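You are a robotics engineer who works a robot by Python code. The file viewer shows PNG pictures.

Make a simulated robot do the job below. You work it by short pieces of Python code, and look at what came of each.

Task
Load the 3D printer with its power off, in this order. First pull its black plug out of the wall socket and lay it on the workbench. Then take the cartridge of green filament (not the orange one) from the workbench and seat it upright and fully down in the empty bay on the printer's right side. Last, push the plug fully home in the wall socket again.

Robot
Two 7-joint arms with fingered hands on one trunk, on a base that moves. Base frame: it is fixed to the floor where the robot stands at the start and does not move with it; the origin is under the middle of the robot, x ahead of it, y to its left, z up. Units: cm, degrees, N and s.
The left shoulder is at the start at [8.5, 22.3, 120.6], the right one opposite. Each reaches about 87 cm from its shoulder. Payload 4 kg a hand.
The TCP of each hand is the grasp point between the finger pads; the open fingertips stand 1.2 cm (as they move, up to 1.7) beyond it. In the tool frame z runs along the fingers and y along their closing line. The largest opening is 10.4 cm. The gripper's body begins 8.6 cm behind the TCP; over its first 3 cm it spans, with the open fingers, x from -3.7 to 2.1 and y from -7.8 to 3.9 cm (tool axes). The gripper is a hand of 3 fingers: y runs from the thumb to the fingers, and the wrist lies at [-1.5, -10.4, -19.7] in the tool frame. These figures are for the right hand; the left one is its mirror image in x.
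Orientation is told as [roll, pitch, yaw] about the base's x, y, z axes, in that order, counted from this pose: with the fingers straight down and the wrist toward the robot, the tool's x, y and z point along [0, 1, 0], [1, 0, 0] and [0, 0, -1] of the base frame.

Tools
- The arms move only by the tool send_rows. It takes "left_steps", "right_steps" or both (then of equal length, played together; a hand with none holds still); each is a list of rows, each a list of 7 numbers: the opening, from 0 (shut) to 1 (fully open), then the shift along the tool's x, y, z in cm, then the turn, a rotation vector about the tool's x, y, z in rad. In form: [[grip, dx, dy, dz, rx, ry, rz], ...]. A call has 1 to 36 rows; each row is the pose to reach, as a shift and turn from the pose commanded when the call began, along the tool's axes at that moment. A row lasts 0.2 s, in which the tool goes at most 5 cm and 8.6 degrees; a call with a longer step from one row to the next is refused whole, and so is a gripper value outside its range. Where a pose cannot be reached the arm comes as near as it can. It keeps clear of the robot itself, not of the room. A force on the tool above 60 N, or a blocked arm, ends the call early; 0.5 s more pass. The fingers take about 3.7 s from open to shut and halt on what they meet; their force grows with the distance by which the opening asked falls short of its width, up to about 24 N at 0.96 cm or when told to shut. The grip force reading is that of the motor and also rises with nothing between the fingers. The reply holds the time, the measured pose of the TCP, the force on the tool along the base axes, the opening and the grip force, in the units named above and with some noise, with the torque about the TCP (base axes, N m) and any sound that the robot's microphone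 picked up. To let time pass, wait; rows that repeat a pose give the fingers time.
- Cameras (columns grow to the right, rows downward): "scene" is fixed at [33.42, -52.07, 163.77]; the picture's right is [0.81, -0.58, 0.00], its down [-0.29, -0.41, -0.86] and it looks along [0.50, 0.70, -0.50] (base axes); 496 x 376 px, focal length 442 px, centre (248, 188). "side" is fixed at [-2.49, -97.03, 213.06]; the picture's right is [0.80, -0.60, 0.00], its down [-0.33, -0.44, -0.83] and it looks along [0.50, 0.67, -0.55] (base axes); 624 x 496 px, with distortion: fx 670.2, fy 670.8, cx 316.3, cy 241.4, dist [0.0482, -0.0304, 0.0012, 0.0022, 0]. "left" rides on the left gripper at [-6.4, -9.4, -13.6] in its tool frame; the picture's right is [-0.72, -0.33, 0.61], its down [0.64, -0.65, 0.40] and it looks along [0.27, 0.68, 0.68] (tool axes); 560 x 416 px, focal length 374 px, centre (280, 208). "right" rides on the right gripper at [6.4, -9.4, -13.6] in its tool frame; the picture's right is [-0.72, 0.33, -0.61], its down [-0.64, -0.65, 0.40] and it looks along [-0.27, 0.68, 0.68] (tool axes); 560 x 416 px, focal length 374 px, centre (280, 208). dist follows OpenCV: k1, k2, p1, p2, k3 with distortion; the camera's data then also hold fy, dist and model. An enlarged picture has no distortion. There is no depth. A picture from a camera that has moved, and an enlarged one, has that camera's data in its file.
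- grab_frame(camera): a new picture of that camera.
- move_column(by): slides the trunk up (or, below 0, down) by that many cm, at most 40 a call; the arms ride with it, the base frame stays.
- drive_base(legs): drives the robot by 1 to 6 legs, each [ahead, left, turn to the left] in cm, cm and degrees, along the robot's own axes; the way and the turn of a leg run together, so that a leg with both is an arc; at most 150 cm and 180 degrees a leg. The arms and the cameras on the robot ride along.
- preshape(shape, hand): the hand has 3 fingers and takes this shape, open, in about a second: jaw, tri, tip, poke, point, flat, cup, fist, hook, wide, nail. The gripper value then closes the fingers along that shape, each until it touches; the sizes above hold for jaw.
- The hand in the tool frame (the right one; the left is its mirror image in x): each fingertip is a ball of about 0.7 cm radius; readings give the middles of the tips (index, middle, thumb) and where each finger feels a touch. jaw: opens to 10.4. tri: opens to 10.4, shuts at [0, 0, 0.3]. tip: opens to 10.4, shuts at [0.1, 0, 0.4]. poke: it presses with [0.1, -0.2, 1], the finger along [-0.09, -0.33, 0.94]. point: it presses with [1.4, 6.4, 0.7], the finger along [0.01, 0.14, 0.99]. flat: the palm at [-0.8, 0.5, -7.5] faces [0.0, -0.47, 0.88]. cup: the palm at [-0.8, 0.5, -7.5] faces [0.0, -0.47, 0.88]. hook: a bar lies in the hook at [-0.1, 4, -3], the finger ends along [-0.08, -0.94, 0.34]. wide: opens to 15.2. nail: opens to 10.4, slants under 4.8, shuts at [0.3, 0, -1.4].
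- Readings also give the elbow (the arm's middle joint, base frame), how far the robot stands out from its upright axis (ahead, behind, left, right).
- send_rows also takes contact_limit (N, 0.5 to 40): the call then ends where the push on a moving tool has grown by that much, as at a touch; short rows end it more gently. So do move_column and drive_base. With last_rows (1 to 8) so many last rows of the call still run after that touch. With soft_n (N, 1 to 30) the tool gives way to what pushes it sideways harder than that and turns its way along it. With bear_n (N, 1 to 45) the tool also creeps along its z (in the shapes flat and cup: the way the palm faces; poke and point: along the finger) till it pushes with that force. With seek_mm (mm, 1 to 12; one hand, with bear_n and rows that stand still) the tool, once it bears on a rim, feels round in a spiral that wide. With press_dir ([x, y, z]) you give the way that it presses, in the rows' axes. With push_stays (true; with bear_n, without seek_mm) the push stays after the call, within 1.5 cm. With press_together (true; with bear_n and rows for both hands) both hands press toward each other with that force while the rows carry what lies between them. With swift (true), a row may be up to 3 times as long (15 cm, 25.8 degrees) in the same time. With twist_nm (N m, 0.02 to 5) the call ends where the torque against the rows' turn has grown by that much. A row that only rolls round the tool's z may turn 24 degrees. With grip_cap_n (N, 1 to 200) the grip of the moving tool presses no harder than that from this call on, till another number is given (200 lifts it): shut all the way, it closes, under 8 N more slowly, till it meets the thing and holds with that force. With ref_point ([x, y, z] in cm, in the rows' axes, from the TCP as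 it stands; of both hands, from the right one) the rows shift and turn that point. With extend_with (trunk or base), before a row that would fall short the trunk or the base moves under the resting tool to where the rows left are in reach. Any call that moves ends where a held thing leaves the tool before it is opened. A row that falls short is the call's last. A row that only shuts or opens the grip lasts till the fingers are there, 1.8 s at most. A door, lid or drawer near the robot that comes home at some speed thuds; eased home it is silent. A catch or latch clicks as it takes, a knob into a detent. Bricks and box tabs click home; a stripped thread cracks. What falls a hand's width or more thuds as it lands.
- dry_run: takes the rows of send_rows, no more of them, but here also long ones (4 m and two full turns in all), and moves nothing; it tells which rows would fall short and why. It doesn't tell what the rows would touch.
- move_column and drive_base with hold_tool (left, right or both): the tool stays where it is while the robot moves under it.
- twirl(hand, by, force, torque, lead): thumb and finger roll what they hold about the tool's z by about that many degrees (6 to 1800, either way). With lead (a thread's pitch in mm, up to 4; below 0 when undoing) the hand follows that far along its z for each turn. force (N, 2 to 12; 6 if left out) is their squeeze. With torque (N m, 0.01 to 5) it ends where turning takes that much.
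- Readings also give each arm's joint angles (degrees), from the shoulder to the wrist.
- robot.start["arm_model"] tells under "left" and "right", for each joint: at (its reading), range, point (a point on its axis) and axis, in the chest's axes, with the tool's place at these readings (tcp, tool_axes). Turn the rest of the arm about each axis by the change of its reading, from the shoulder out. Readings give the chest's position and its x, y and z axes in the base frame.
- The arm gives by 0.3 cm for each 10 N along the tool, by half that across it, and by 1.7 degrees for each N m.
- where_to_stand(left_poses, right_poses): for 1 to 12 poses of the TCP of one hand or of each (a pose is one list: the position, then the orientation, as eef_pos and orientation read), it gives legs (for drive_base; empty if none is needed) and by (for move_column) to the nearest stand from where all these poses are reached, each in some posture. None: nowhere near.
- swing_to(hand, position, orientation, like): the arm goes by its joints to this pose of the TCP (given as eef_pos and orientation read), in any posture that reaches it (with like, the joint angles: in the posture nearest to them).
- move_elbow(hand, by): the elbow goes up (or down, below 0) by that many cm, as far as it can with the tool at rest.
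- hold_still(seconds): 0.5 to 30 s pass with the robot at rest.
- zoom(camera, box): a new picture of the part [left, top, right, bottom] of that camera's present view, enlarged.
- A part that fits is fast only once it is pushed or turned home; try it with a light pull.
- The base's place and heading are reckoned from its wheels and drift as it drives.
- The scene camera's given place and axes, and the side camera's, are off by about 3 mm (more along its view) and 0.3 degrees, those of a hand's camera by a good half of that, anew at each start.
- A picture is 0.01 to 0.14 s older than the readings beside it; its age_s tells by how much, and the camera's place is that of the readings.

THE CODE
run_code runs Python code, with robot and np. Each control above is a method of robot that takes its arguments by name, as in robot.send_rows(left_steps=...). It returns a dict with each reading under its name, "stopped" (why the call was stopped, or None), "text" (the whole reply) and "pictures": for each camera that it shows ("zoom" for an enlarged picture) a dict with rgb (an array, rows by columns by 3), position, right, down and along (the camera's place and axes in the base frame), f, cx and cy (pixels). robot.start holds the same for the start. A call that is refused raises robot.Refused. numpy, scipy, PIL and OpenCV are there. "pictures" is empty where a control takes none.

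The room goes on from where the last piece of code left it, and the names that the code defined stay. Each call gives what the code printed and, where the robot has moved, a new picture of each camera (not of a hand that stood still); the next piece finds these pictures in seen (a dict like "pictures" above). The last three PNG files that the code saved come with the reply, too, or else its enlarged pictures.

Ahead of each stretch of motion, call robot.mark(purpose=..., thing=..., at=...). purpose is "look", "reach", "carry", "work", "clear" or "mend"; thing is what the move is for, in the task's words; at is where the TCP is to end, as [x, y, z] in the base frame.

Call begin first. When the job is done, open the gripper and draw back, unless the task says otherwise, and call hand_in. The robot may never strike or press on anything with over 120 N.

Request:
begin()

```text
The code runs in /workdir/runs/start0.
time_s: 0.0
left_eef_pos: [51.15, 33.5, 121.1]
left_orientation: [-0.1, 0.1, 0.0]
left_ft_force: [-0.1, 0.0, 0.1]
left_wrist_torque: [-0.01, -0.01, -0.01]
left_width: 10.35
left_gripper_force: 0.2
left_shape: jaw
left_fingertips: [[-0.6, 5.9, 0.36], [1.16, 6.0, 0.37], [0.03, -5.92, 0.16]]
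left_joint angles: [46.3, 74.3, -0.6, 113.8, 75.2, -104.2, 35.9]
left_elbow: [23.36, 50.88, 119.25]
right_eef_pos: [57.56, -16.47, 121.19]
right_orientation: [0.0, 0.1, 0.0]
right_ft_force: [1.2, 0.0, -0.2]
right_wrist_torque: [0.02, -0.01, 0.0]
right_width: 10.36
right_gripper_force: 0.1
right_shape: jaw
right_fingertips: [[0.55, 5.74, 0.24], [-1.04, 5.88, 0.34], [0.06, -5.87, 0.26]]
right_joint angles: [81.1, 63.4, -42.7, 107.7, -107.6, 97.0, -123.3]
right_elbow: [32.74, -43.19, 126.52]
trunk travel left (down, up): [-61.5, 32.5]
robot x, y, heading: [-0.15, 0.13, -0.2]
stands out: [65.2, 34.3, 58.8, 50.6]
chest position: [0.36, 0.06, 119.98]
chest axes: [[1.0, 0.0, -0.0025], [0.0, 1.0, -0.0006], [0.0025, 0.0006, 1.0]]
at 0 s; pictures: scene, right, left, side
```

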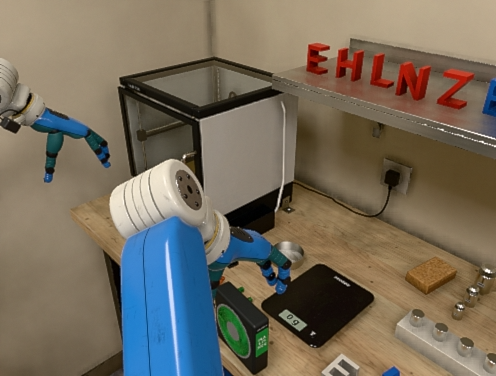

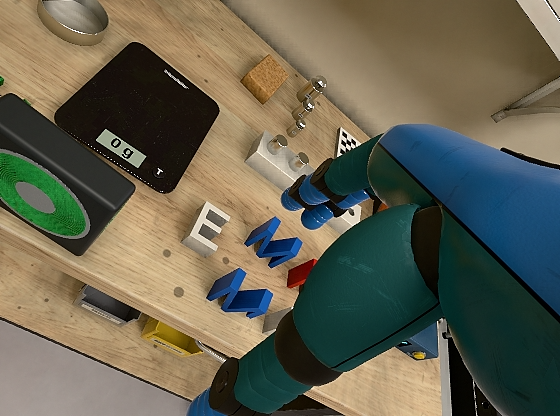

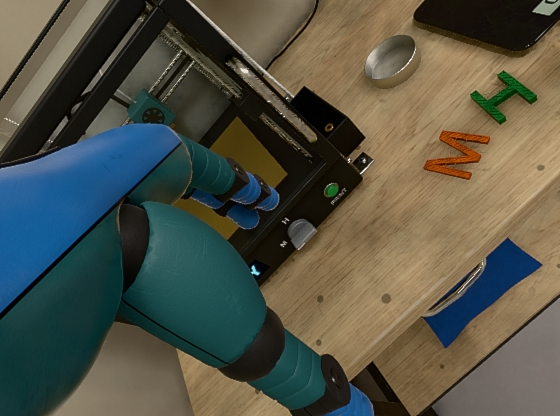

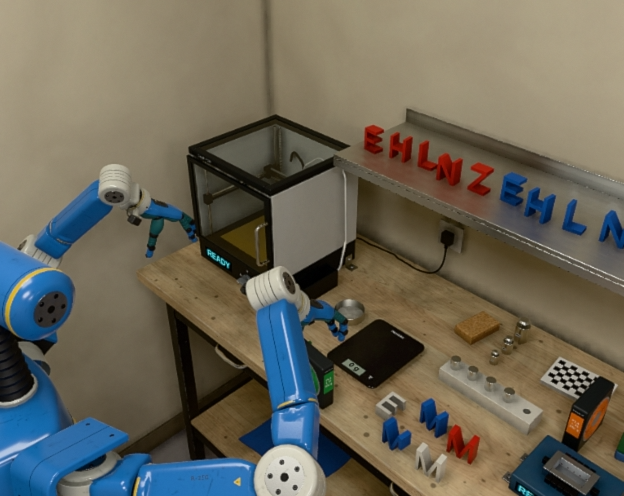

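```python
import cv2, json
from PIL import Image
S=robot.start
print(S.keys())
for k,v in S['pictures'].items():
    print(k,{a:(b if a!='rgb' else b.shape) for a,b in v.items()})
print(S['arm_model'])
z1=robot.zoom(camera='scene',box=[350,135,440,225])
z2=robot.zoom(camera='side',box=[410,200,490,280])
z3=robot.zoom(camera='side',box=[270,220,390,330])
print({a:(b if a!='rgb' else b.shape) for a,b in z1['pictures']['zoom'].items()})
print(z1['text'])
```

```text
dict_keys(['stopped', 'text', 'time_s', 'left_eef_pos', 'left_orientation', 'left_ft_force', 'left_wrist_torque', 'left_width', 'left_gripper_force', 'left_shape', 'left_fingertips', 'left_joint angles', 'left_elbow', 'right_eef_pos', 'right_orientation', 'right_ft_force', 'right_wrist_torque', 'right_width', 'right_gripper_force', 'right_shape', 'right_fingertips', 'right_joint angles', 'right_elbow', 'trunk travel left (down, up)', 'robot x, y, heading', 'stands out', 'chest position', 'chest axes', 'pictures', 'arm_model'])
scene {'position': array([ 33.42, -52.07, 163.77]), 'right': array([ 0.815 , -0.5795,  0.    ]), 'down': array([-0.2915, -0.41  , -0.8643]), 'along': array([ 0.5009,  0.7043, -0.503 ]), 'f': 442.4, 'cx': 248.0, 'cy': 188.0, 'age_s': 0.045, 'rgb': (376, 496, 3)}
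right {'position': array([ 48.03,  -9.95, 134.83]), 'right': array([ 0.3273, -0.7185,  0.6136]), 'down': array([-0.6529, -0.6415, -0.4028]), 'along': array([ 0.6831, -0.2688, -0.6791]), 'f': 374.2, 'cx': 280.0, 'cy': 208.0, 'age_s': 0.043, 'rgb': (416, 560, 3)}
left {'position': array([ 41.69,  27.26, 134.68]), 'right': array([-0.3254, -0.7206, -0.6122]), 'down': array([-0.6544,  0.639 , -0.4042]), 'along': array([ 0.6825,  0.2691, -0.6795]), 'f': 374.2, 'cx': 280.0, 'cy': 208.0, 'age_s': 0.021, 'rgb': (416, 560, 3)}
side {'position': array([ -2.49, -97.03, 213.06]), 'right': array([ 0.7975, -0.6033,  0.    ]), 'down': array([-0.333 , -0.4402, -0.8339]), 'along': array([ 0.5031,  0.665 , -0.5519]), 'f': 670.2, 'cx': 316.3, 'cy': 241.4, 'fy': 670.8, 'dist': array([ 0.0482, -0.0304,  0.0012,  0.0022,  0.    ]), 'model': 'radial', 'age_s': 0.097, 'rgb': (496, 624, 3)}
{'left': {'at': [46.25, 74.27, -0.6, 113.81, 75.24, -104.2, 35.87], 'range': [[-66.0, 170.0], [-23.0, 147.0], [-147.0, 147.0], [2.0, 144.0], [-164.0, 164.0], [-115.0, 115.0], [-172.0, 172.0]], 'point': [[6.7, 15.42, 0.11], [8.19, 22.23, 0.73], [11.96, 31.0, -0.32], [22.85, 50.8, -0.72], [29.67, 47.23, 6.67], [40.08, 34.88, 21.25], [43.4, 34.88, 16.87]], 'axis': [[0.0007, -0.9552, -0.2961], [0.6898, -0.2139, 0.6917], [-0.3929, -0.9131, 0.1094], [0.6009, -0.345, -0.7211], [-0.4782, 0.5677, -0.6701], [-0.4662, -0.8107, -0.3541], [-0.6042, -0.0006, 0.7969]], 'slides': [False, False, False, False, False, False, False], 'tcp': [50.58, 33.38, 1.56], 'tool_axes': [[-0.0008, 1.0, 0.0001], [1.0, 0.0008, 0.003], [0.003, 0.0001, -1.0]]}, 'right': {'at': [81.11, 63.4, -42.71, 107.7, -107.62, 97.0, -123.31], 'range': [[-66.0, 170.0], [-23.0, 147.0], [-147.0, 147.0], [2.0, 144.0], [-164.0, 164.0], [-115.0, 115.0], [-172.0, 172.0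]], 'point': [[6.7, -15.58, 0.09], [8.74, -22.06, 1.77], [15.3, -28.99, 2.85], [32.39, -43.22, 6.82], [38.58, -36.21, 11.96], [46.41, -18.16, 21.26], [49.74, -18.16, 16.88]], 'axis': [[-0.0007, -0.9555, 0.2949], [-0.1521, -0.2914, -0.9444], [0.6834, -0.7214, 0.1125], [-0.4215, -0.264, 0.8676], [0.3601, 0.8293, 0.4273], [-0.6656, 0.5494, -0.5051], [0.6049, 0.0007, -0.7963]], 'slides': [False, False, False, False, False, False, False], 'tcp': [56.93, -16.64, 1.57], 'tool_axes': [[-0.0002, 1.0, 0.0008], [1.0, 0.0002, 0.0039], [0.0039, 0.0008, -1.0]]}}
{'position': array([ 33.42, -52.07, 163.77]), 'right': array([ 0.815 , -0.5795,  0.    ]), 'down': array([-0.2915, -0.41  , -0.8643]), 'along': array([ 0.5009,  0.7043, -0.503 ]), 'f': 1848.3, 'cx': -366.1, 'cy': 221.4, 'age_s': 0.045, 'rgb': (376, 496, 3)}
4.18 times; it has an f, cx and cy of its own
at 0 s; pictures: 002_zoom.png, 003_zoom.png, 004_zoom.png
```

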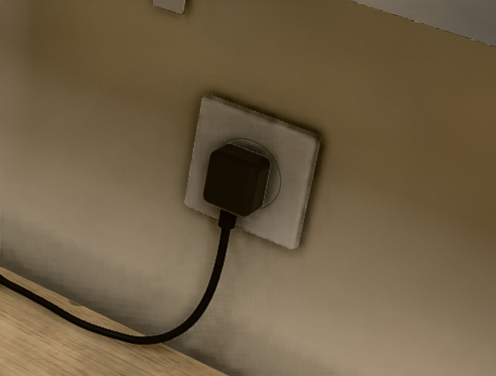

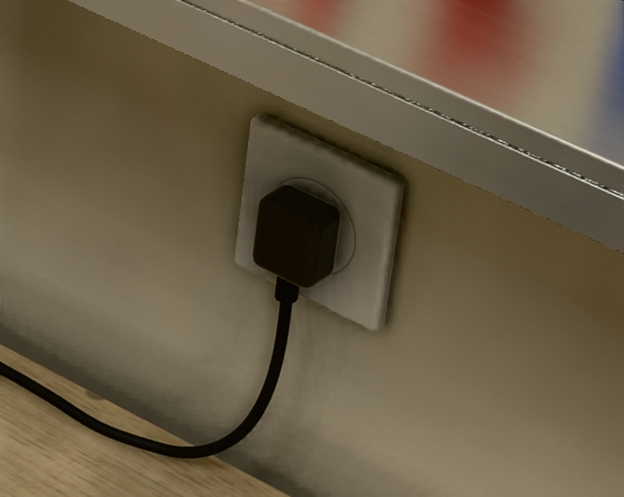

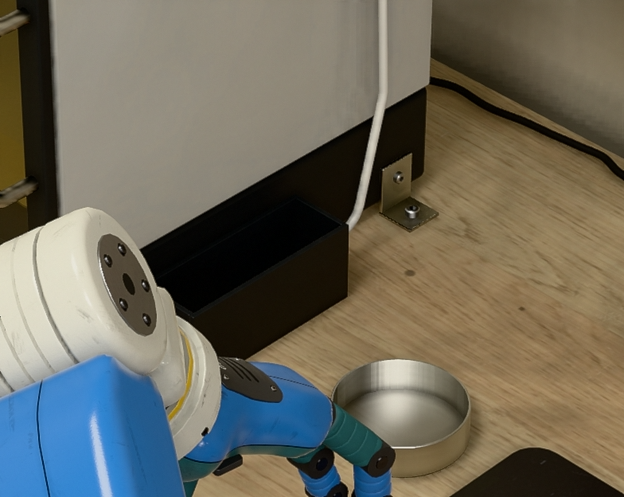

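```python
from scipy.spatial.transform import Rotation as Rot
np.set_printoptions(precision=2,suppress=True,linewidth=150)
def ray(c,u,v):
    if 'dist' in c and c.get('dist') is not None:
        K=np.array([[c['f'],0,c['cx']],[0,c.get('fy',c['f']),c['cy']],[0,0,1.]])
        p=cv2.undistortPoints(np.array([[[u,v]]],float),K,np.array(c['dist']))[0,0]
    else:
        p=[(u-c['cx'])/c['f'],(v-c['cy'])/c.get('fy',c['f'])]
    d=c['along']+p[0]*c['right']+p[1]*c['down']
    return np.array(c['position']),d/np.linalg.norm(d)
def proj(c,P):
    d=np.array(P,float)-c['position']
    x=d@c['right']/(d@c['along']);y=d@c['down']/(d@c['along'])
    if 'dist' in c and c.get('dist') is not None:
        k1,k2,p1,p2,k3=c['dist'];r2=x*x+y*y
        s=1+k1*r2+k2*r2*r2
        x,y=x*s+2*p1*x*y+p2*(r2+2*x*x),y*s+p1*(r2+2*y*y)+2*p2*x*y
    return np.array([c['cx']+c['f']*x,c['cy']+c.get('fy',c['f'])*y]).T
def tri(*obs):
    A=np.zeros((3,3));b=np.zeros(3);rs=[]
    for c,u,v in obs:
        o,d=ray(c,u,v);M=np.eye(3)-np.outer(d,d);A+=M;b+=M@o;rs.append((o,M))
    P=np.linalg.solve(A,b)
    return P,[round(float(np.linalg.norm(M@(P-o))),2) for o,M in rs]
def onplane(c,u,v,ax,val):
    o,d=ray(c,u,v);return o+d*(val-o[ax])/d[ax]
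def Z(cam,box): return robot.zoom(camera=cam,box=box)['pictures']['zoom']
def save(c,name,g=1.0,s=1.5,pts=None):
    im=(255*(c['rgb']/255.)**g).astype(np.uint8)
    im=cv2.resize(im,None,fx=s,fy=s,interpolation=cv2.INTER_CUBIC)
    if pts is not None:
        for P in pts:
            u,v=proj(c,P); cv2.circle(im,(int(round(u*s)),int(round(v*s))),2,(255,0,0),-1)
    Image.fromarray(im).save(name)
P0=S['pictures']
zs_plug=z1['pictures']['zoom'];zd_plug=z2['pictures']['zoom'];zd_bay=z3['pictures']['zoom']
zl_bay=Z('left',[270,70,400,190])
zs_bay=Z('scene',[200,180,320,280])
zr_cart=Z('right',[0,80,200,270])
save(zl_bay,'a.png',0.5,2);save(zs_bay,'b.png',0.5,2);save(zr_cart,'c.png',0.7,2)
```

```text
at 0 s; pictures: a.png, b.png, c.png
```

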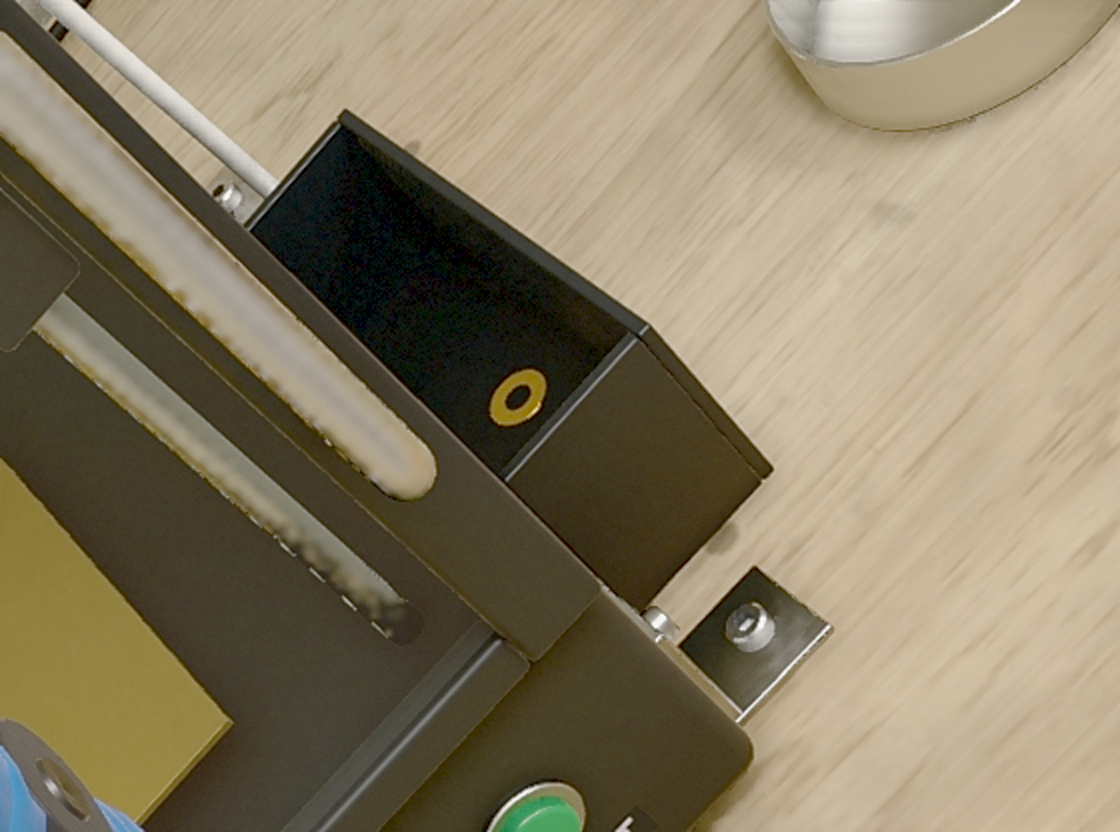

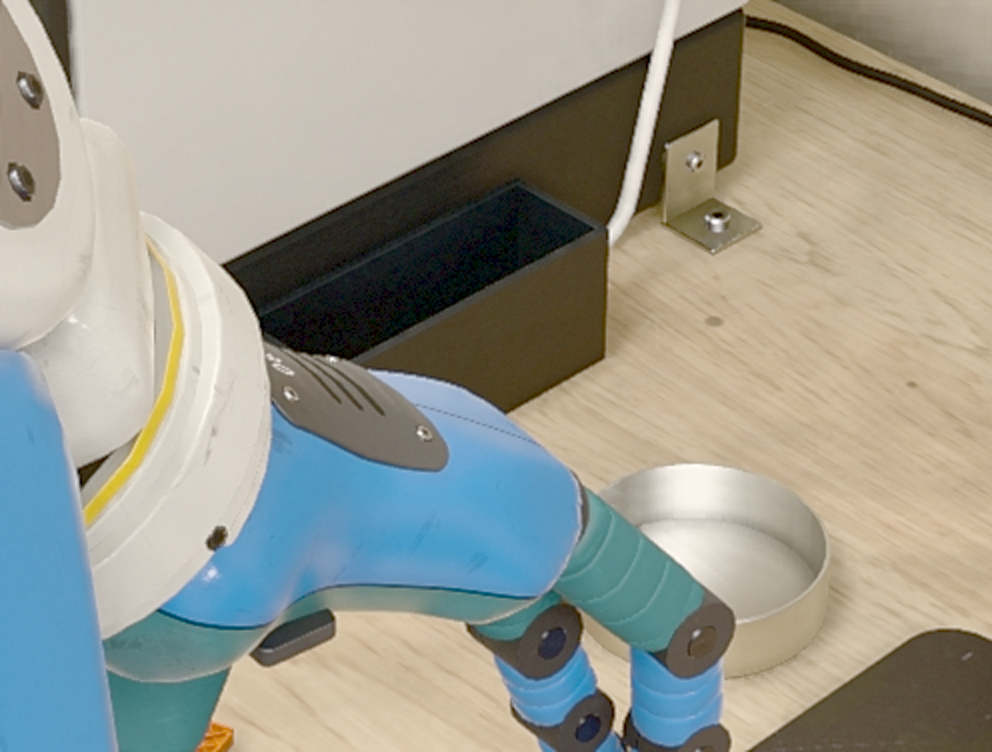

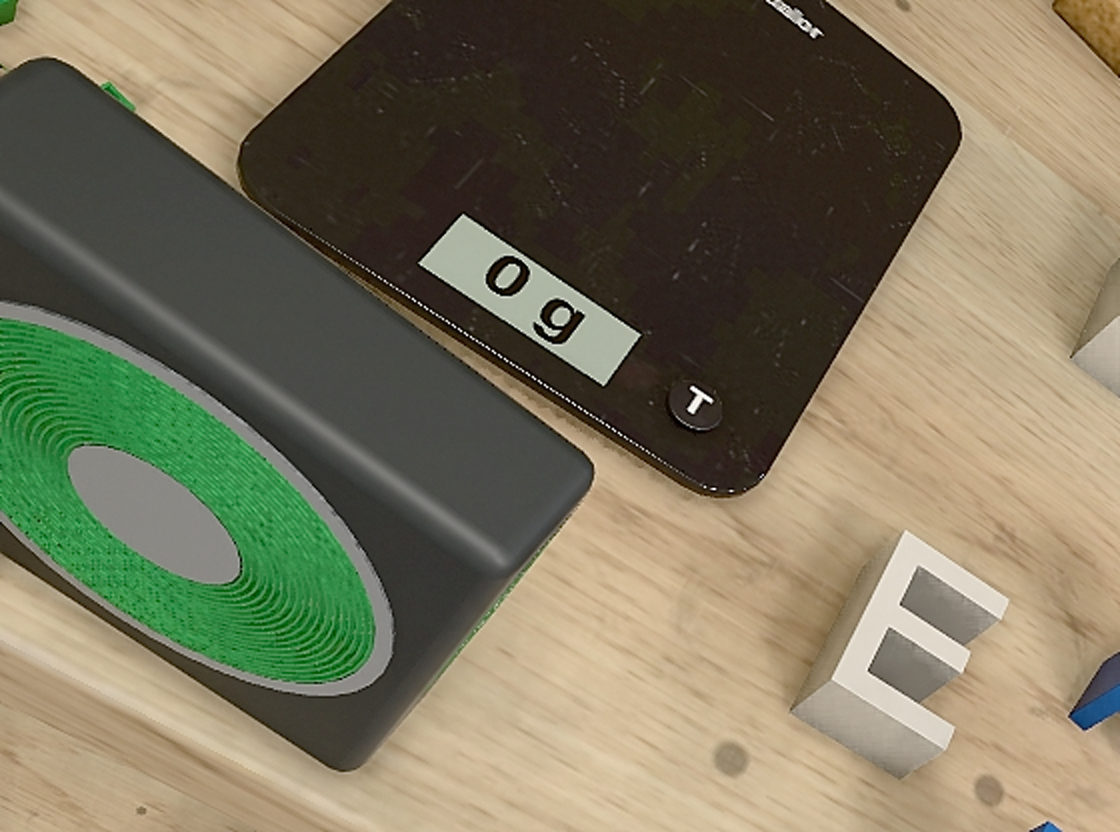

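```python
zs_cart=Z('scene',[195,270,315,376])
zd_cart=Z('side',[290,320,400,420])
save(zs_cart,'a.png',0.6,2);save(zd_cart,'b.png',0.6,2);save(zd_bay,'c.png',0.5,2)
# bay far outer top corner
print(tri((zl_bay,344/2,110/2),(zs_bay,607/2,229/2),(zd_bay,348,224)))
```

```text
(array([100.05,  28.29,  95.79]), [0.19, 0.23, 0.29])
at 0 s; pictures: a.png, b.png, c.png
```

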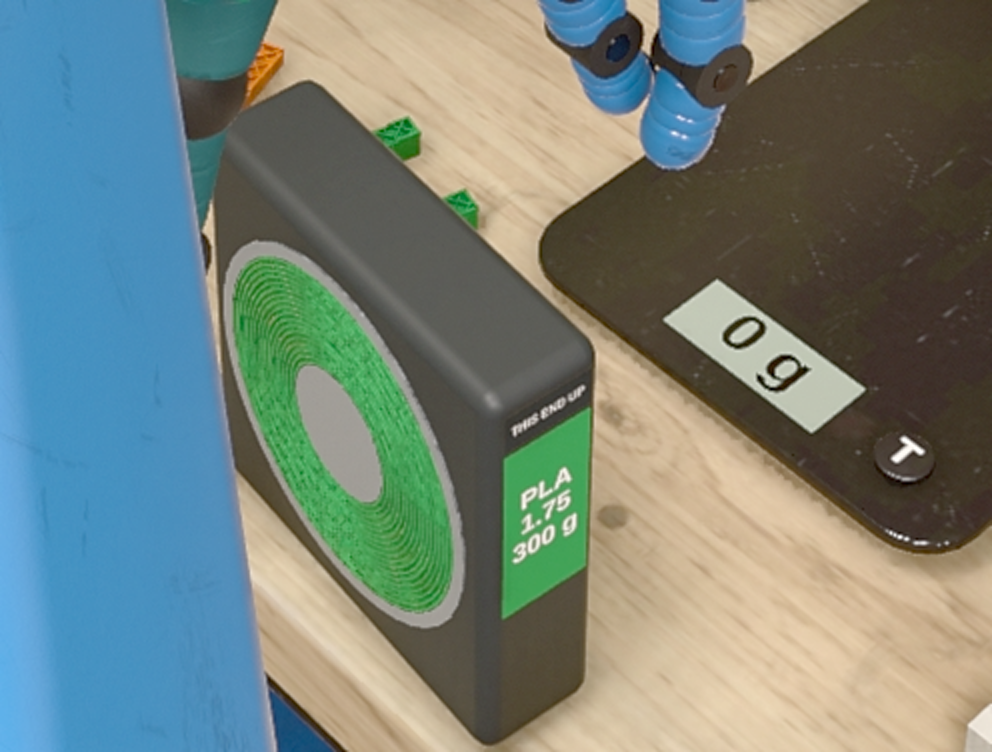

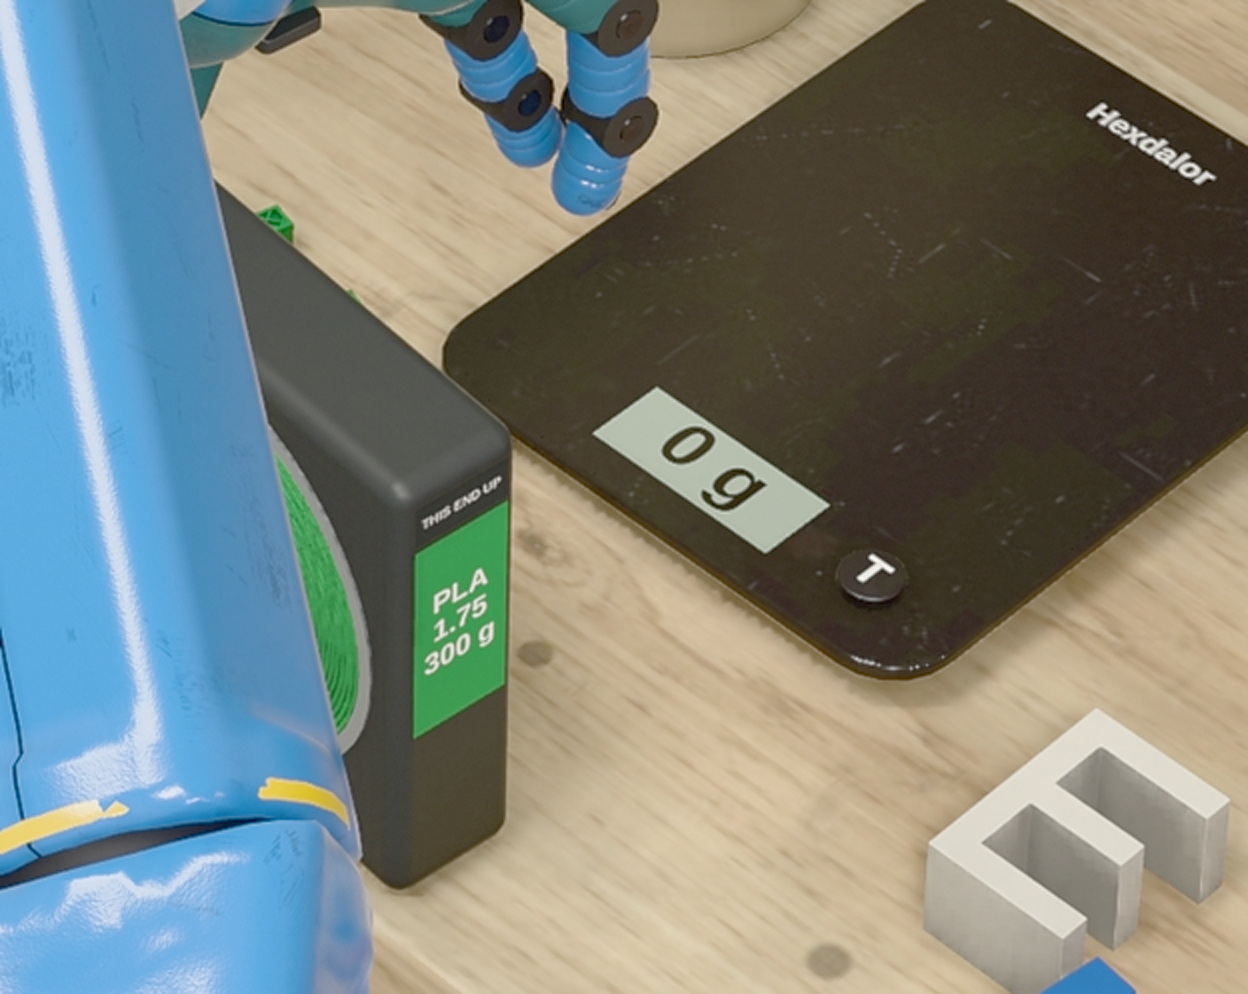

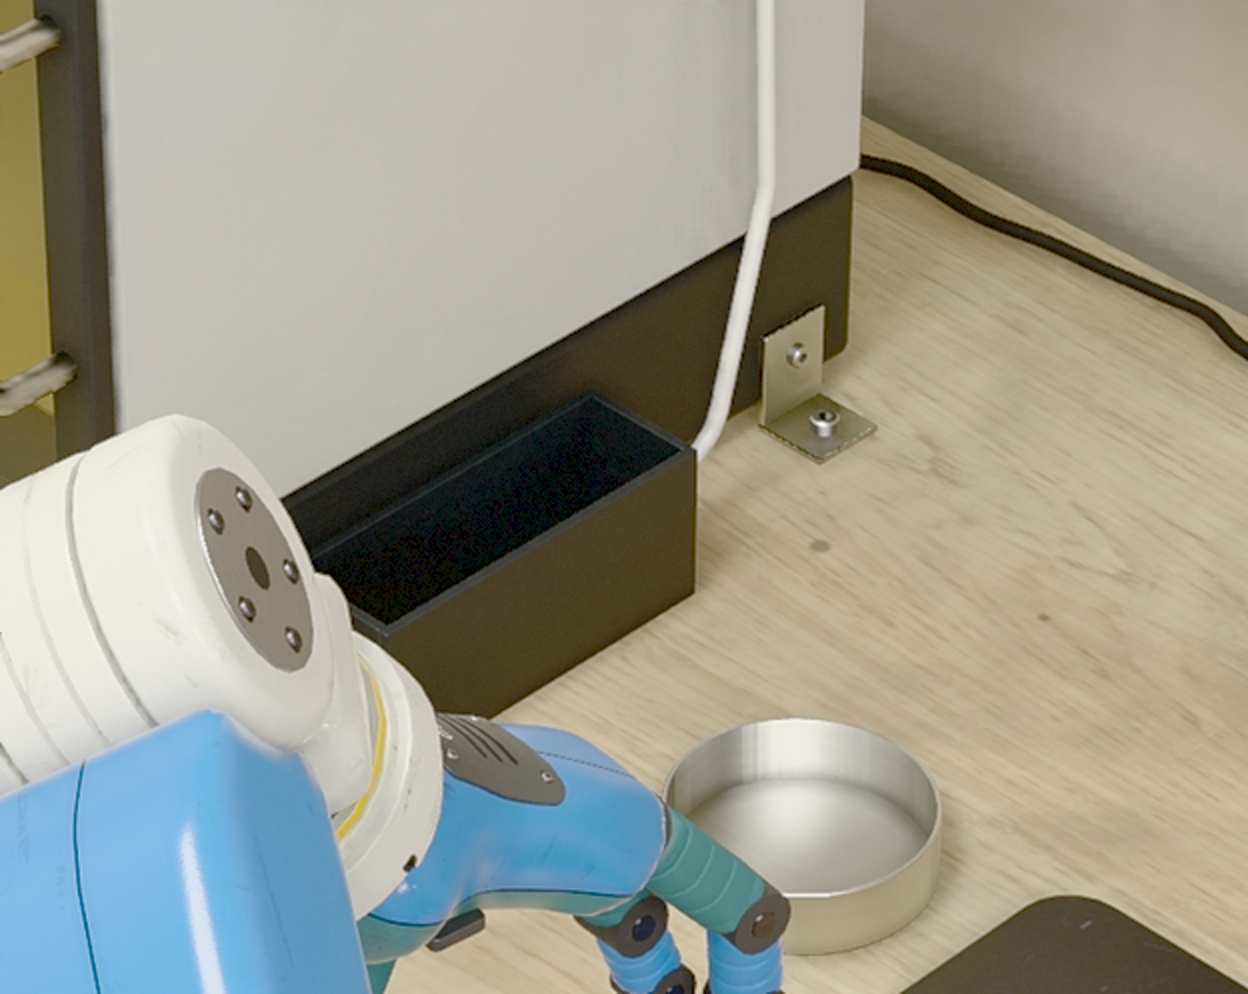

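```python
def T2(*o): return tri(*[(c,u/2,v/2) for c,u,v in o])
F={
'bay_far_top':[(zl_bay,344,110),(zs_bay,607,229),(zd_bay,696,448)],
'bay_near_top':[(zl_bay,650,326),(zd_bay,385,635)],
'bay_far_bot':[(zs_bay,605,357),(zd_bay,694,592)],
'screw':[(zl_bay,224,190),(zs_bay,716,216),(zd_bay,823,417)],
'knot':[(zl_bay,412,146),(zs_bay,714,320),(zd_bay,820,545)],
'd1':[(zr_cart,463,214),(zs_cart,716,280),(zd_cart,657,387)],
'd2':[(zr_cart,641,335),(zs_cart,865,390),(zd_cart,830,505)],
'd3':[(zr_cart,606,386),(zs_cart,812,432),(zd_cart,767,553)],
'd4':[(zr_cart,418,264),(zs_cart,664,320),(zd_cart,593,433)],
'knot2':[(zr_cart,731,759),(zd_cart,828,960)],
'E1':[(zr_cart,905,530),(zd_cart,1097,709)],
'E2':[(zr_cart,833,680),(zd_cart,929,845)],
'hub':[(zr_cart,154,514),(zs_cart,340,433)],
'cartcorner':[(zr_cart,503,566),(zs_cart,490,400),(zd_cart,400,491)],
}
for k,o in F.items(): print(k,*T2(*o))
print('plate')
for a,b in [((203,96),(253,115)),((321,135),(403,180)),((298,250),(383,332)),((184,204),(234,262))]:
    print(tri((zs_plug,*a),(zd_plug,*b)))
zs_plug2=Z('scene',[368,150,428,200]);zd_plug2=Z('side',[425,212,480,257])
save(zs_plug2,'a.png',0.45,2);save(zd_plug2,'b.png',0.45,2)
zl_w=Z('left',[250,0,560,230]);save(zl_w,'c.png',0.6,2)
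```

```text
bay_far_top [100.05  28.29  95.79] [0.19, 0.23, 0.29]
bay_near_top [86.16 26.33 95.59] [0.21, 0.21]
bay_far_bot [99.74 27.77 90.46] [0.21, 0.21]
screw [109.24  32.57  90.63] [0.23, 0.23, 0.27]
knot [105.05  27.65  89.98] [0.2, 0.24, 0.27]
d1 [80.73 -0.12 92.36] [0.33, 0.27, 0.35]
d2 [81.53 -6.03 92.31] [0.33, 0.28, 0.35]
d3 [79.14 -6.39 92.4 ] [0.32, 0.29, 0.35]
d4 [78.36 -0.44 92.35] [0.35, 0.24, 0.34]
knot2 [ 72.95 -16.29  90.35] [0.28, 0.28]
E1 [ 81.64 -16.06  93.09] [0.27, 0.27]
E2 [ 75.44 -16.94  93.21] [0.26, 0.26]
hub [65.08 -2.36 97.93] [0.21, 0.21]
cartcorner [ 65.87  -8.45 103.96] [0.37, 0.25, 0.35]
plate
(array([130.85,  17.7 , 107.61]), [0.14, 0.14])
(array([131.63,   8.83, 108.12]), [0.15, 0.15])
(array([132.16,   9.1 ,  99.08]), [0.13, 0.13])
(array([130.65,  17.6 ,  99.23]), [0.14, 0.14])
at 0 s; pictures: a.png, b.png, c.png
```

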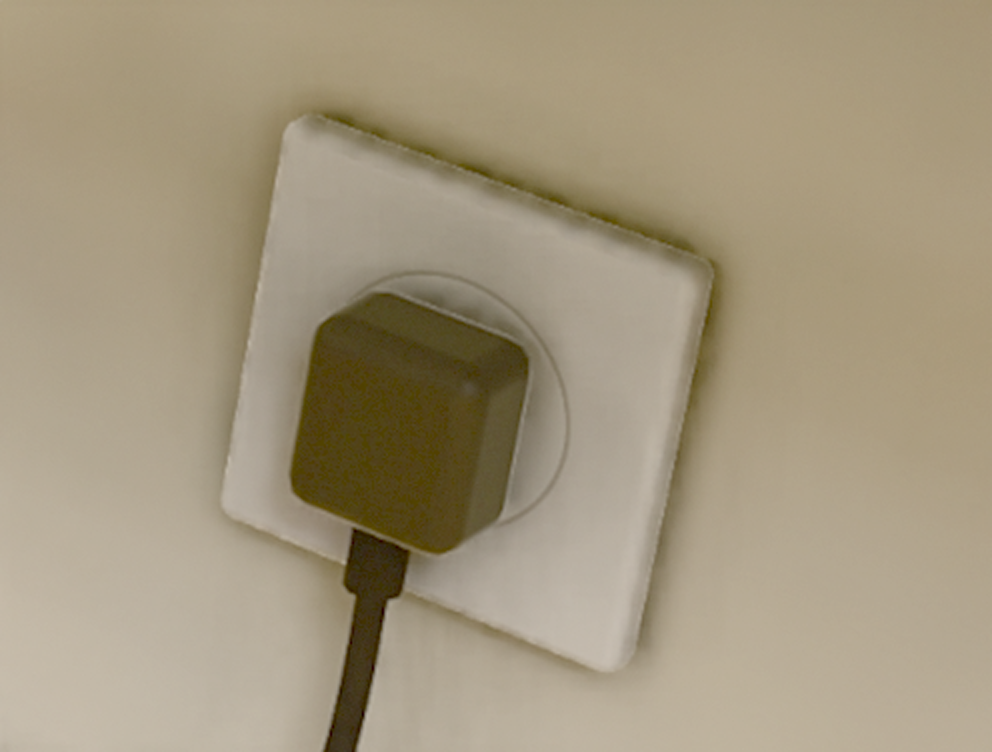

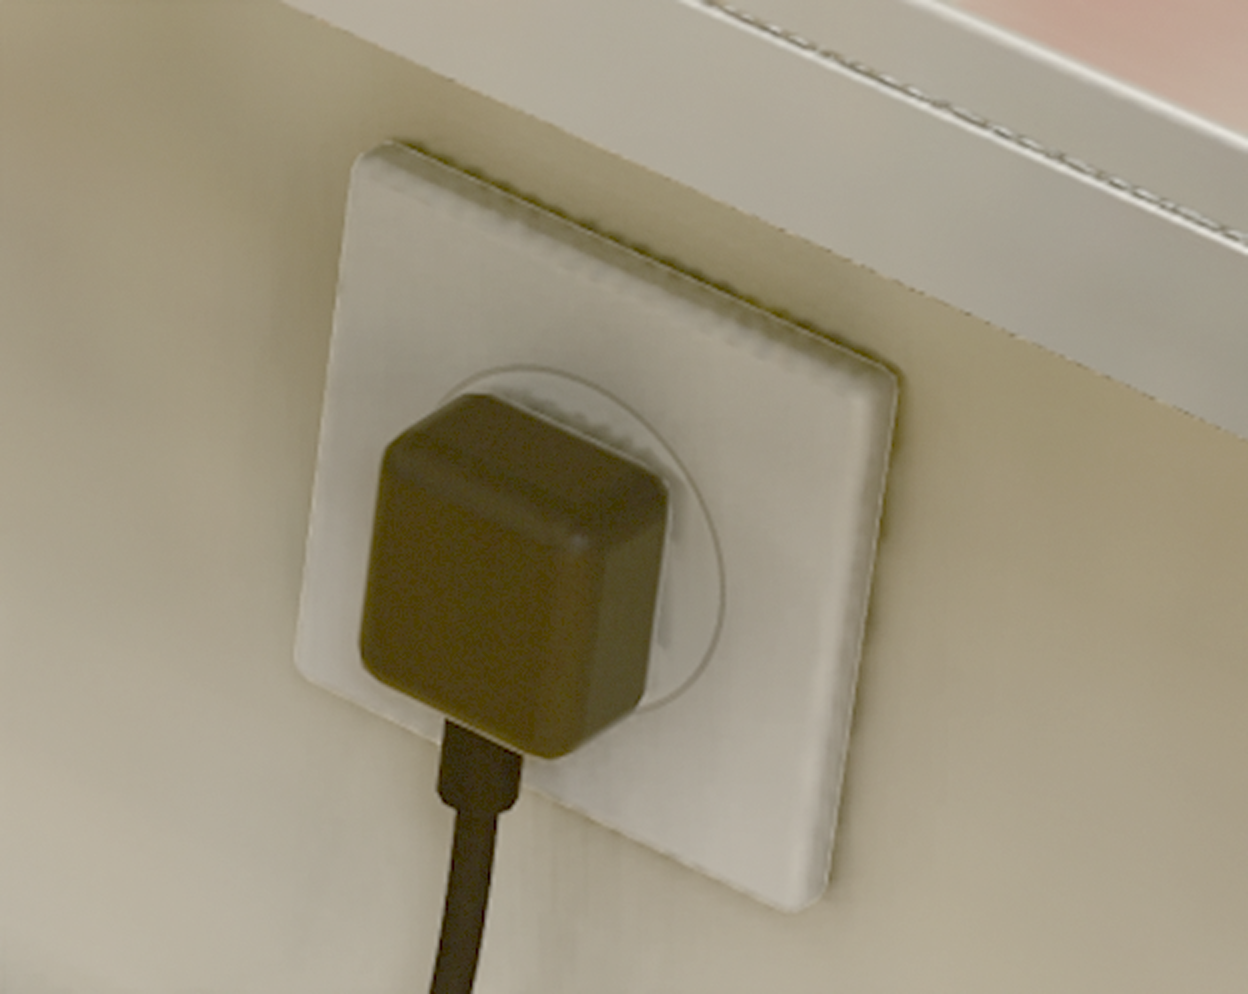

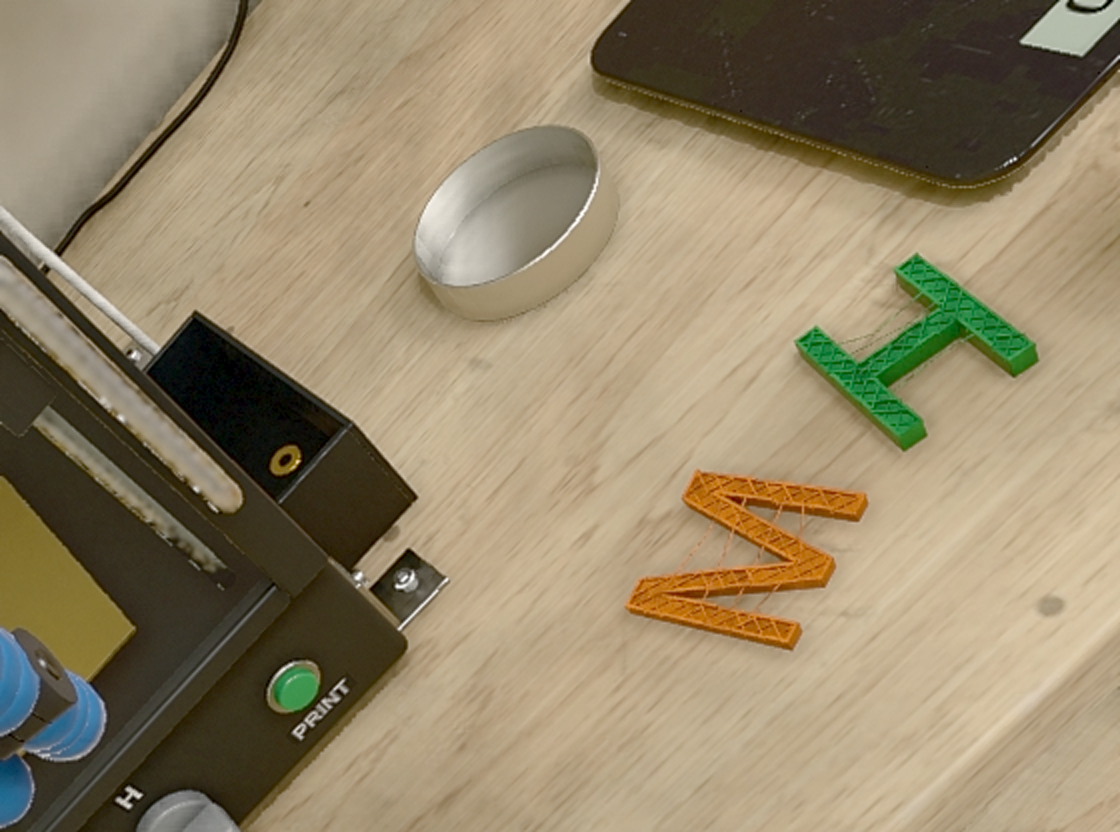

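```python
save(P0['side'],'a.png',0.7,2);save(P0['scene'],'b.png',0.7,2)
zd_low=Z('side',[0,250,330,496]);save(zd_low,'c.png',0.6,2)
```

```text
at 0 s; pictures: a.png, b.png, c.png
```

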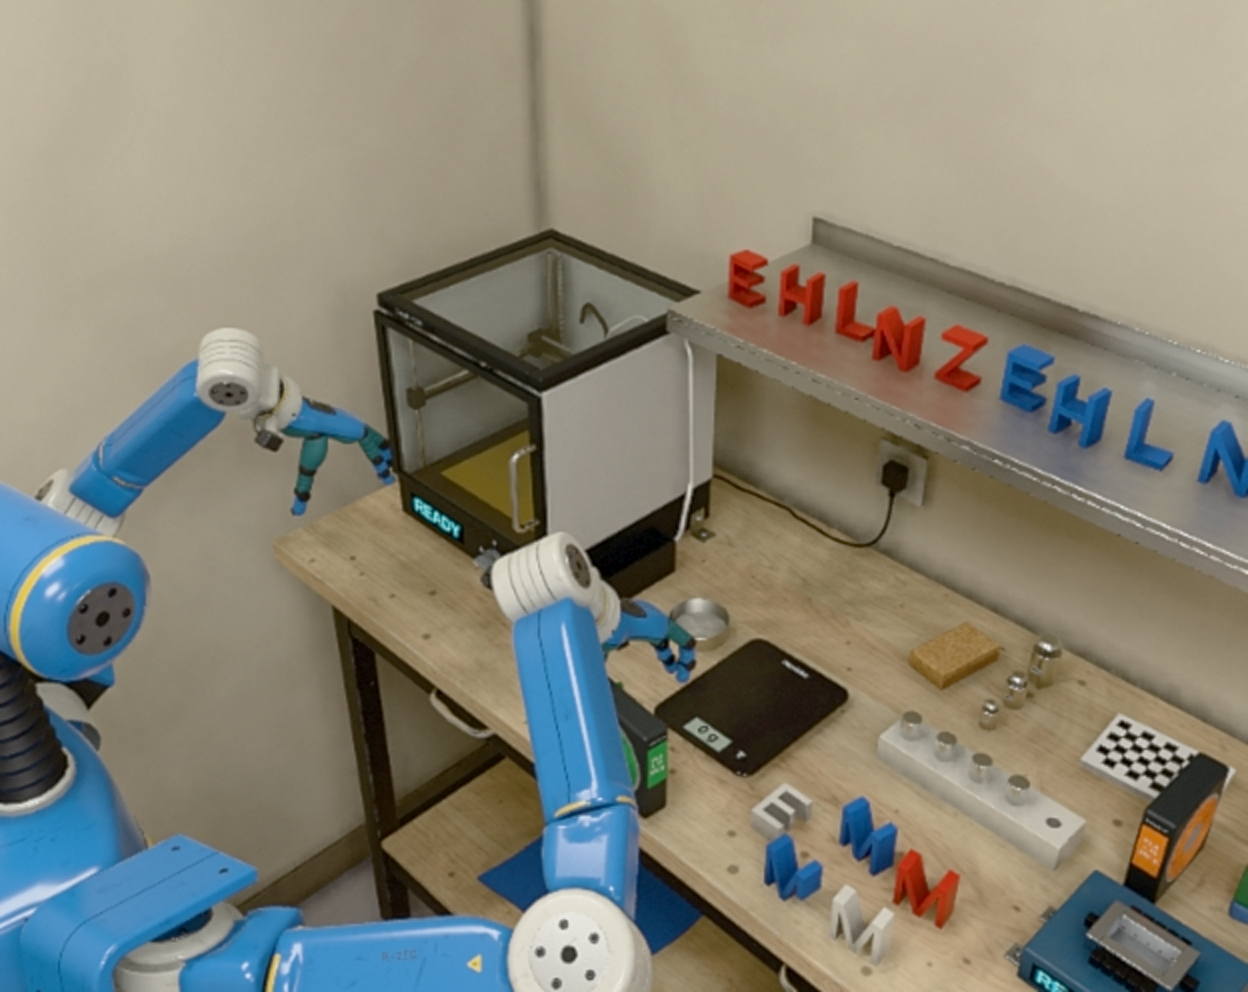

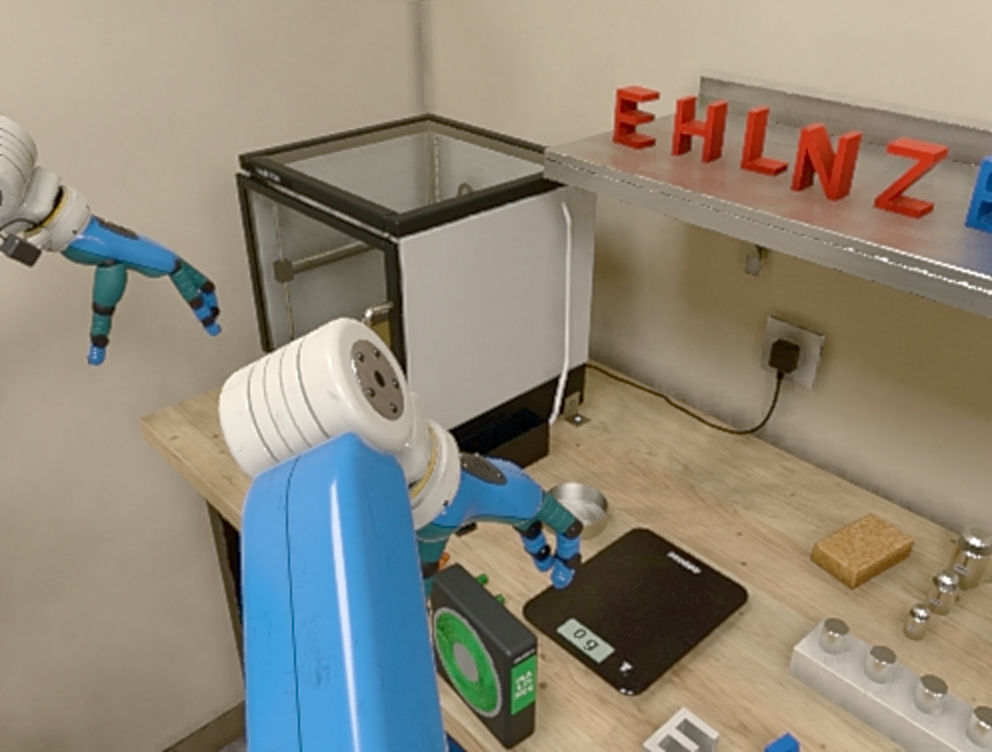

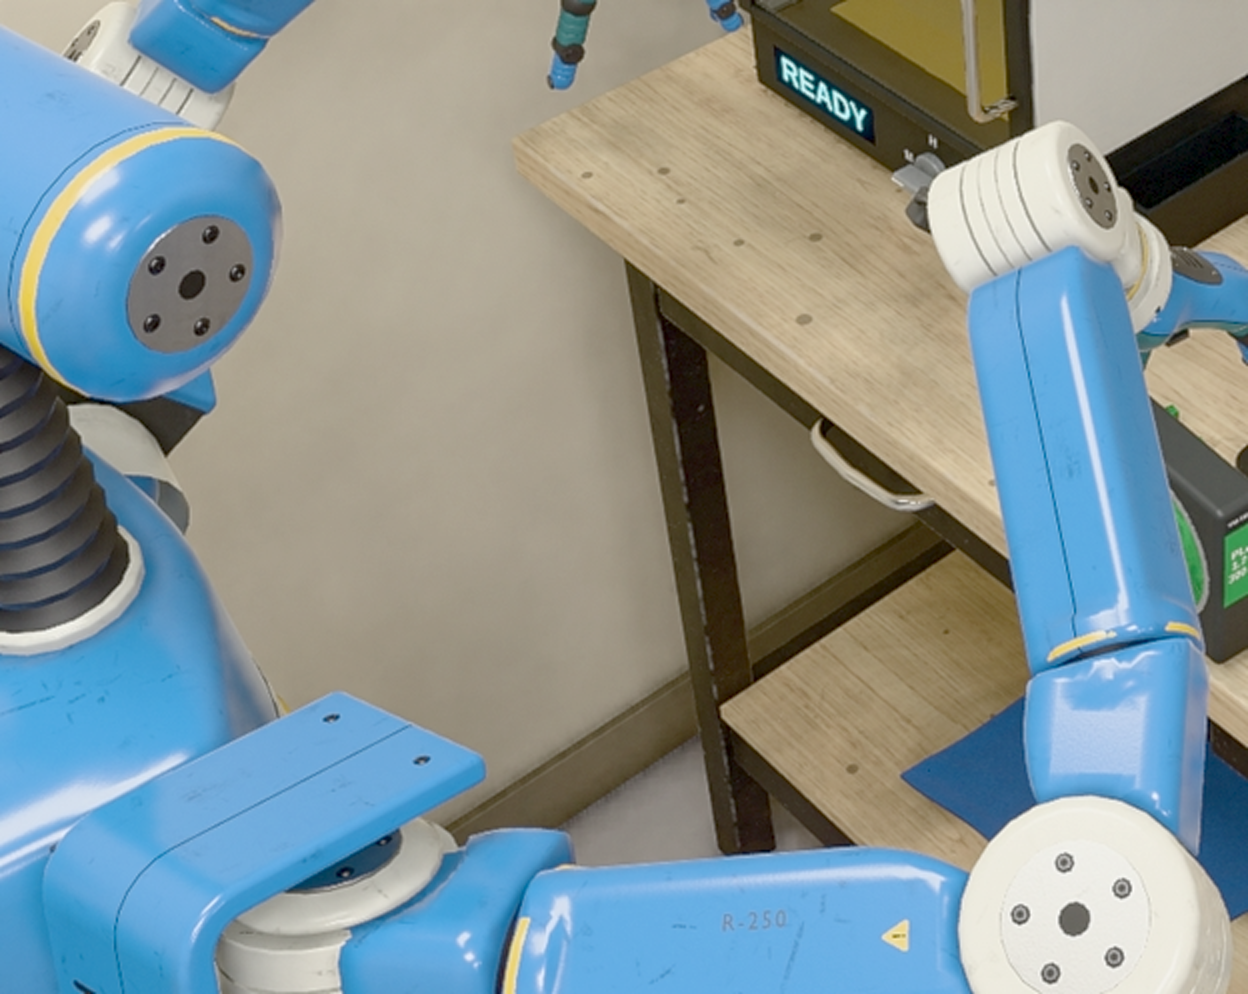

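```python
sd,sc,cr,cl=P0['side'],P0['scene'],P0['right'],P0['left']
def pl(c,u,v,z=90.1,s=2): return onplane(c,u/s,v/s,2,z)
print('bench corner',T2((sd,275,542),(sc,141,418)),pl(sd,275,542),pl(sc,141,418))
print('front edge',pl(sd,525,735),pl(sd,645,828),pl(sd,850,990))
print('back edge',pl(sd,717,468),pl(sd,1000,612),pl(sd,1247,742),pl(sc,590,359),pl(sc,950,533))
print('shelf corner',T2((sd,668,309),(sc,545,149)), T2((sd,813,217),(sc,701,77)))
print('printer top front right',T2((sd,541,378),(sc,394,218)),'front left',T2((sd,378,295),(sc,240,156)),'back left',T2((sd,552,229),(sc,428,114)))
print('bowl',pl(sd,698,622,91.5),pl(sc,575,508,91.5))
print('scale',[pl(sd,*p,92.3) for p in [(758,636),(852,693),(743,778),(651,710)]])
print('sponge',[pl(sd,*p,93) for p in [(908,654),(966,623),(1000,645),(944,676)]])
print('leg foot',pl(zd_low,722,853,0),pl(zd_low,775,850,0))
for z in (15,20,25,30): print('lower shelf',z,pl(zd_low,720,708,z))
print('bracket',onplane(sc,755/2,272/2,0,130.3))
```

```text
bench corner (array([54.6 , 69.59, 91.54]), [0.09, 0.09]) [55.19 71.43 90.1 ] [55.1  72.15 90.1 ]
front edge [62.9  12.48 90.1 ] [65.77 -9.23 90.1 ] [ 69.54 -39.65  90.1 ]
back edge [123.7   46.14  90.1 ] [131.53  -7.79  90.1 ] [135.96 -43.71  90.1 ] [123.25  46.47  90.1 ] [130.77 -14.56  90.1 ]
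shelf corner (array([ 97.02,  27.2 , 135.04]), [0.23, 0.23]) (array([127.52,  32.3 , 138.58]), [0.17, 0.17])
printer top front right (array([ 77.46,  28.29, 130.65]), [0.33, 0.33]) front left (array([ 74.05,  64.83, 129.24]), [0.12, 0.12]) back left (array([107.3 ,  69.84, 129.19]), [0.35, 0.35])
bowl [94.15 15.33 91.5 ] [94.05 15.56 91.5 ]
scale [array([98.23,  7.22, 92.3 ]), array([100.4 ,  -8.87,  92.3 ]), array([ 78.95, -11.72,  92.3 ]), array([77.29,  4.48, 92.3 ])]
sponge [array([111.38,  -8.39,  93.  ]), array([122.69,  -8.67,  93.  ]), array([122.77, -14.59,  93.  ]), array([111.91, -14.31,  93.  ])]
leg foot [61.59 67.52  0.  ] [66.07 64.59  0.  ]
lower shelf 15 [65.41 71.82 15.  ]
lower shelf 20 [63.7  67.56 20.  ]
lower shelf 25 [61.98 63.3  25.  ]
lower shelf 30 [60.27 59.03 30.  ]
bracket [130.3   20.91 113.51]
at 0 s; pictures: none, as the robot has not moved
```

```python
TH=np.radians(7.8)
RW=Rot.from_euler('z',TH).as_matrix()
def rm(P): return RW.T@np.array(P,float)
def bs(p): return RW@np.array(p,float)
print('bay top outer: far-out',rm(pl(zs_bay,607,229,95.75)),rm(pl(zd_bay,696,448,95.75)),rm(pl(zl_bay,344,110,95.75)))
print('far-in',rm(pl(zs_bay,517,180,95.75)),rm(pl(zd_bay,590,391,95.75)))
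print('near-out',rm(pl(zd_bay,385,635,95.75)),rm(pl(zl_bay,650,326,95.75)))
print('inside corners L',rm(pl(zl_bay,342,125,95.75)),rm(pl(zl_bay,631,331,95.75)),rm(pl(zl_bay,502,474,95.75)),rm(pl(zl_bay,252,232,95.75)))
print('near-out bottom',rm(pl(zl_bay,773,470,90.1)),rm(pl(zl_bay,640,610,90.1)))
print('bracket wall',rm(pl(zd_bay,763,425,90.3)),rm(pl(zd_bay,823,394,90.3)),rm(pl(zs_bay,666,224,90.3)),rm(pl(zl_bay,742,718,90.3)),rm(pl(zl_bay,680,645,90.3)))
print('printer base back corner',rm(pl(zd_bay,846,350,90.1)),rm(pl(zs_bay,736,162,90.1)),'front',rm(pl(zl_bay,755,755,90.1)))
print('panel corner',rm(T2((zd_bay,859,168),(zs_bay,747,3))[0]))
print('cart')
for p in [(305,78),(598,345),(490,400),(212,128)]: print(rm(pl(zs_cart,*p,104.1)))
for p in [(50,50),(600,465),(503,570)]: print(rm(pl(zr_cart,*p,104.1)))
print('bottom',rm(pl(zs_cart,488,748)),rm(pl(zs_cart,586,688)),rm(pl(zr_cart,345,776)))
zs_bay2=Z('scene',[225,195,295,245]);save(zs_bay2,'a.png',0.35,2)
zd_bay2=Z('side',[285,250,355,305]);save(zd_bay2,'b.png',0.35,2)
```

```text
bay top outer: far-out [102.97  14.75  95.75] [103.32  14.42  95.75] [102.69  14.43  95.75]
far-in [102.94  19.49  95.75] [103.17  19.16  95.75]
near-out [89.07 14.42 95.75] [88.46 14.42 95.75]
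inside corners L [102.31  14.76  95.75] [88.8  14.74 95.75] [88.75 18.84 95.75] [102.19  18.24  95.75]
near-out bottom [88.26 14.46 90.1 ] [88.29 18.82 90.1 ]
bracket wall [111.48  18.84  90.3 ] [114.32  18.62  90.3 ] [111.14  19.05  90.3 ] [83.54 19.18 90.3 ] [86.41 18.85 90.3 ]
printer base back corner [117.09  20.05  90.1 ] [117.    20.49  90.1 ] front [82.7  19.59 90.1 ]
panel corner [117.72  20.68  97.29]
cart
[ 68.45  -5.27 104.1 ]
[ 67.39 -17.68 104.1 ]
[ 64.18 -17.11 104.1 ]
[ 65.3   -5.03 104.1 ]
[ 68.07  -5.42 104.1 ]
[ 66.83 -17.69 104.1 ]
[ 63.53 -17.29 104.1 ]
bottom [ 64.66 -16.68  90.1 ] [ 67.94 -17.16  90.1 ] [ 64.  -17.4  90.1]
at 0 s; pictures: a.png, b.png
```

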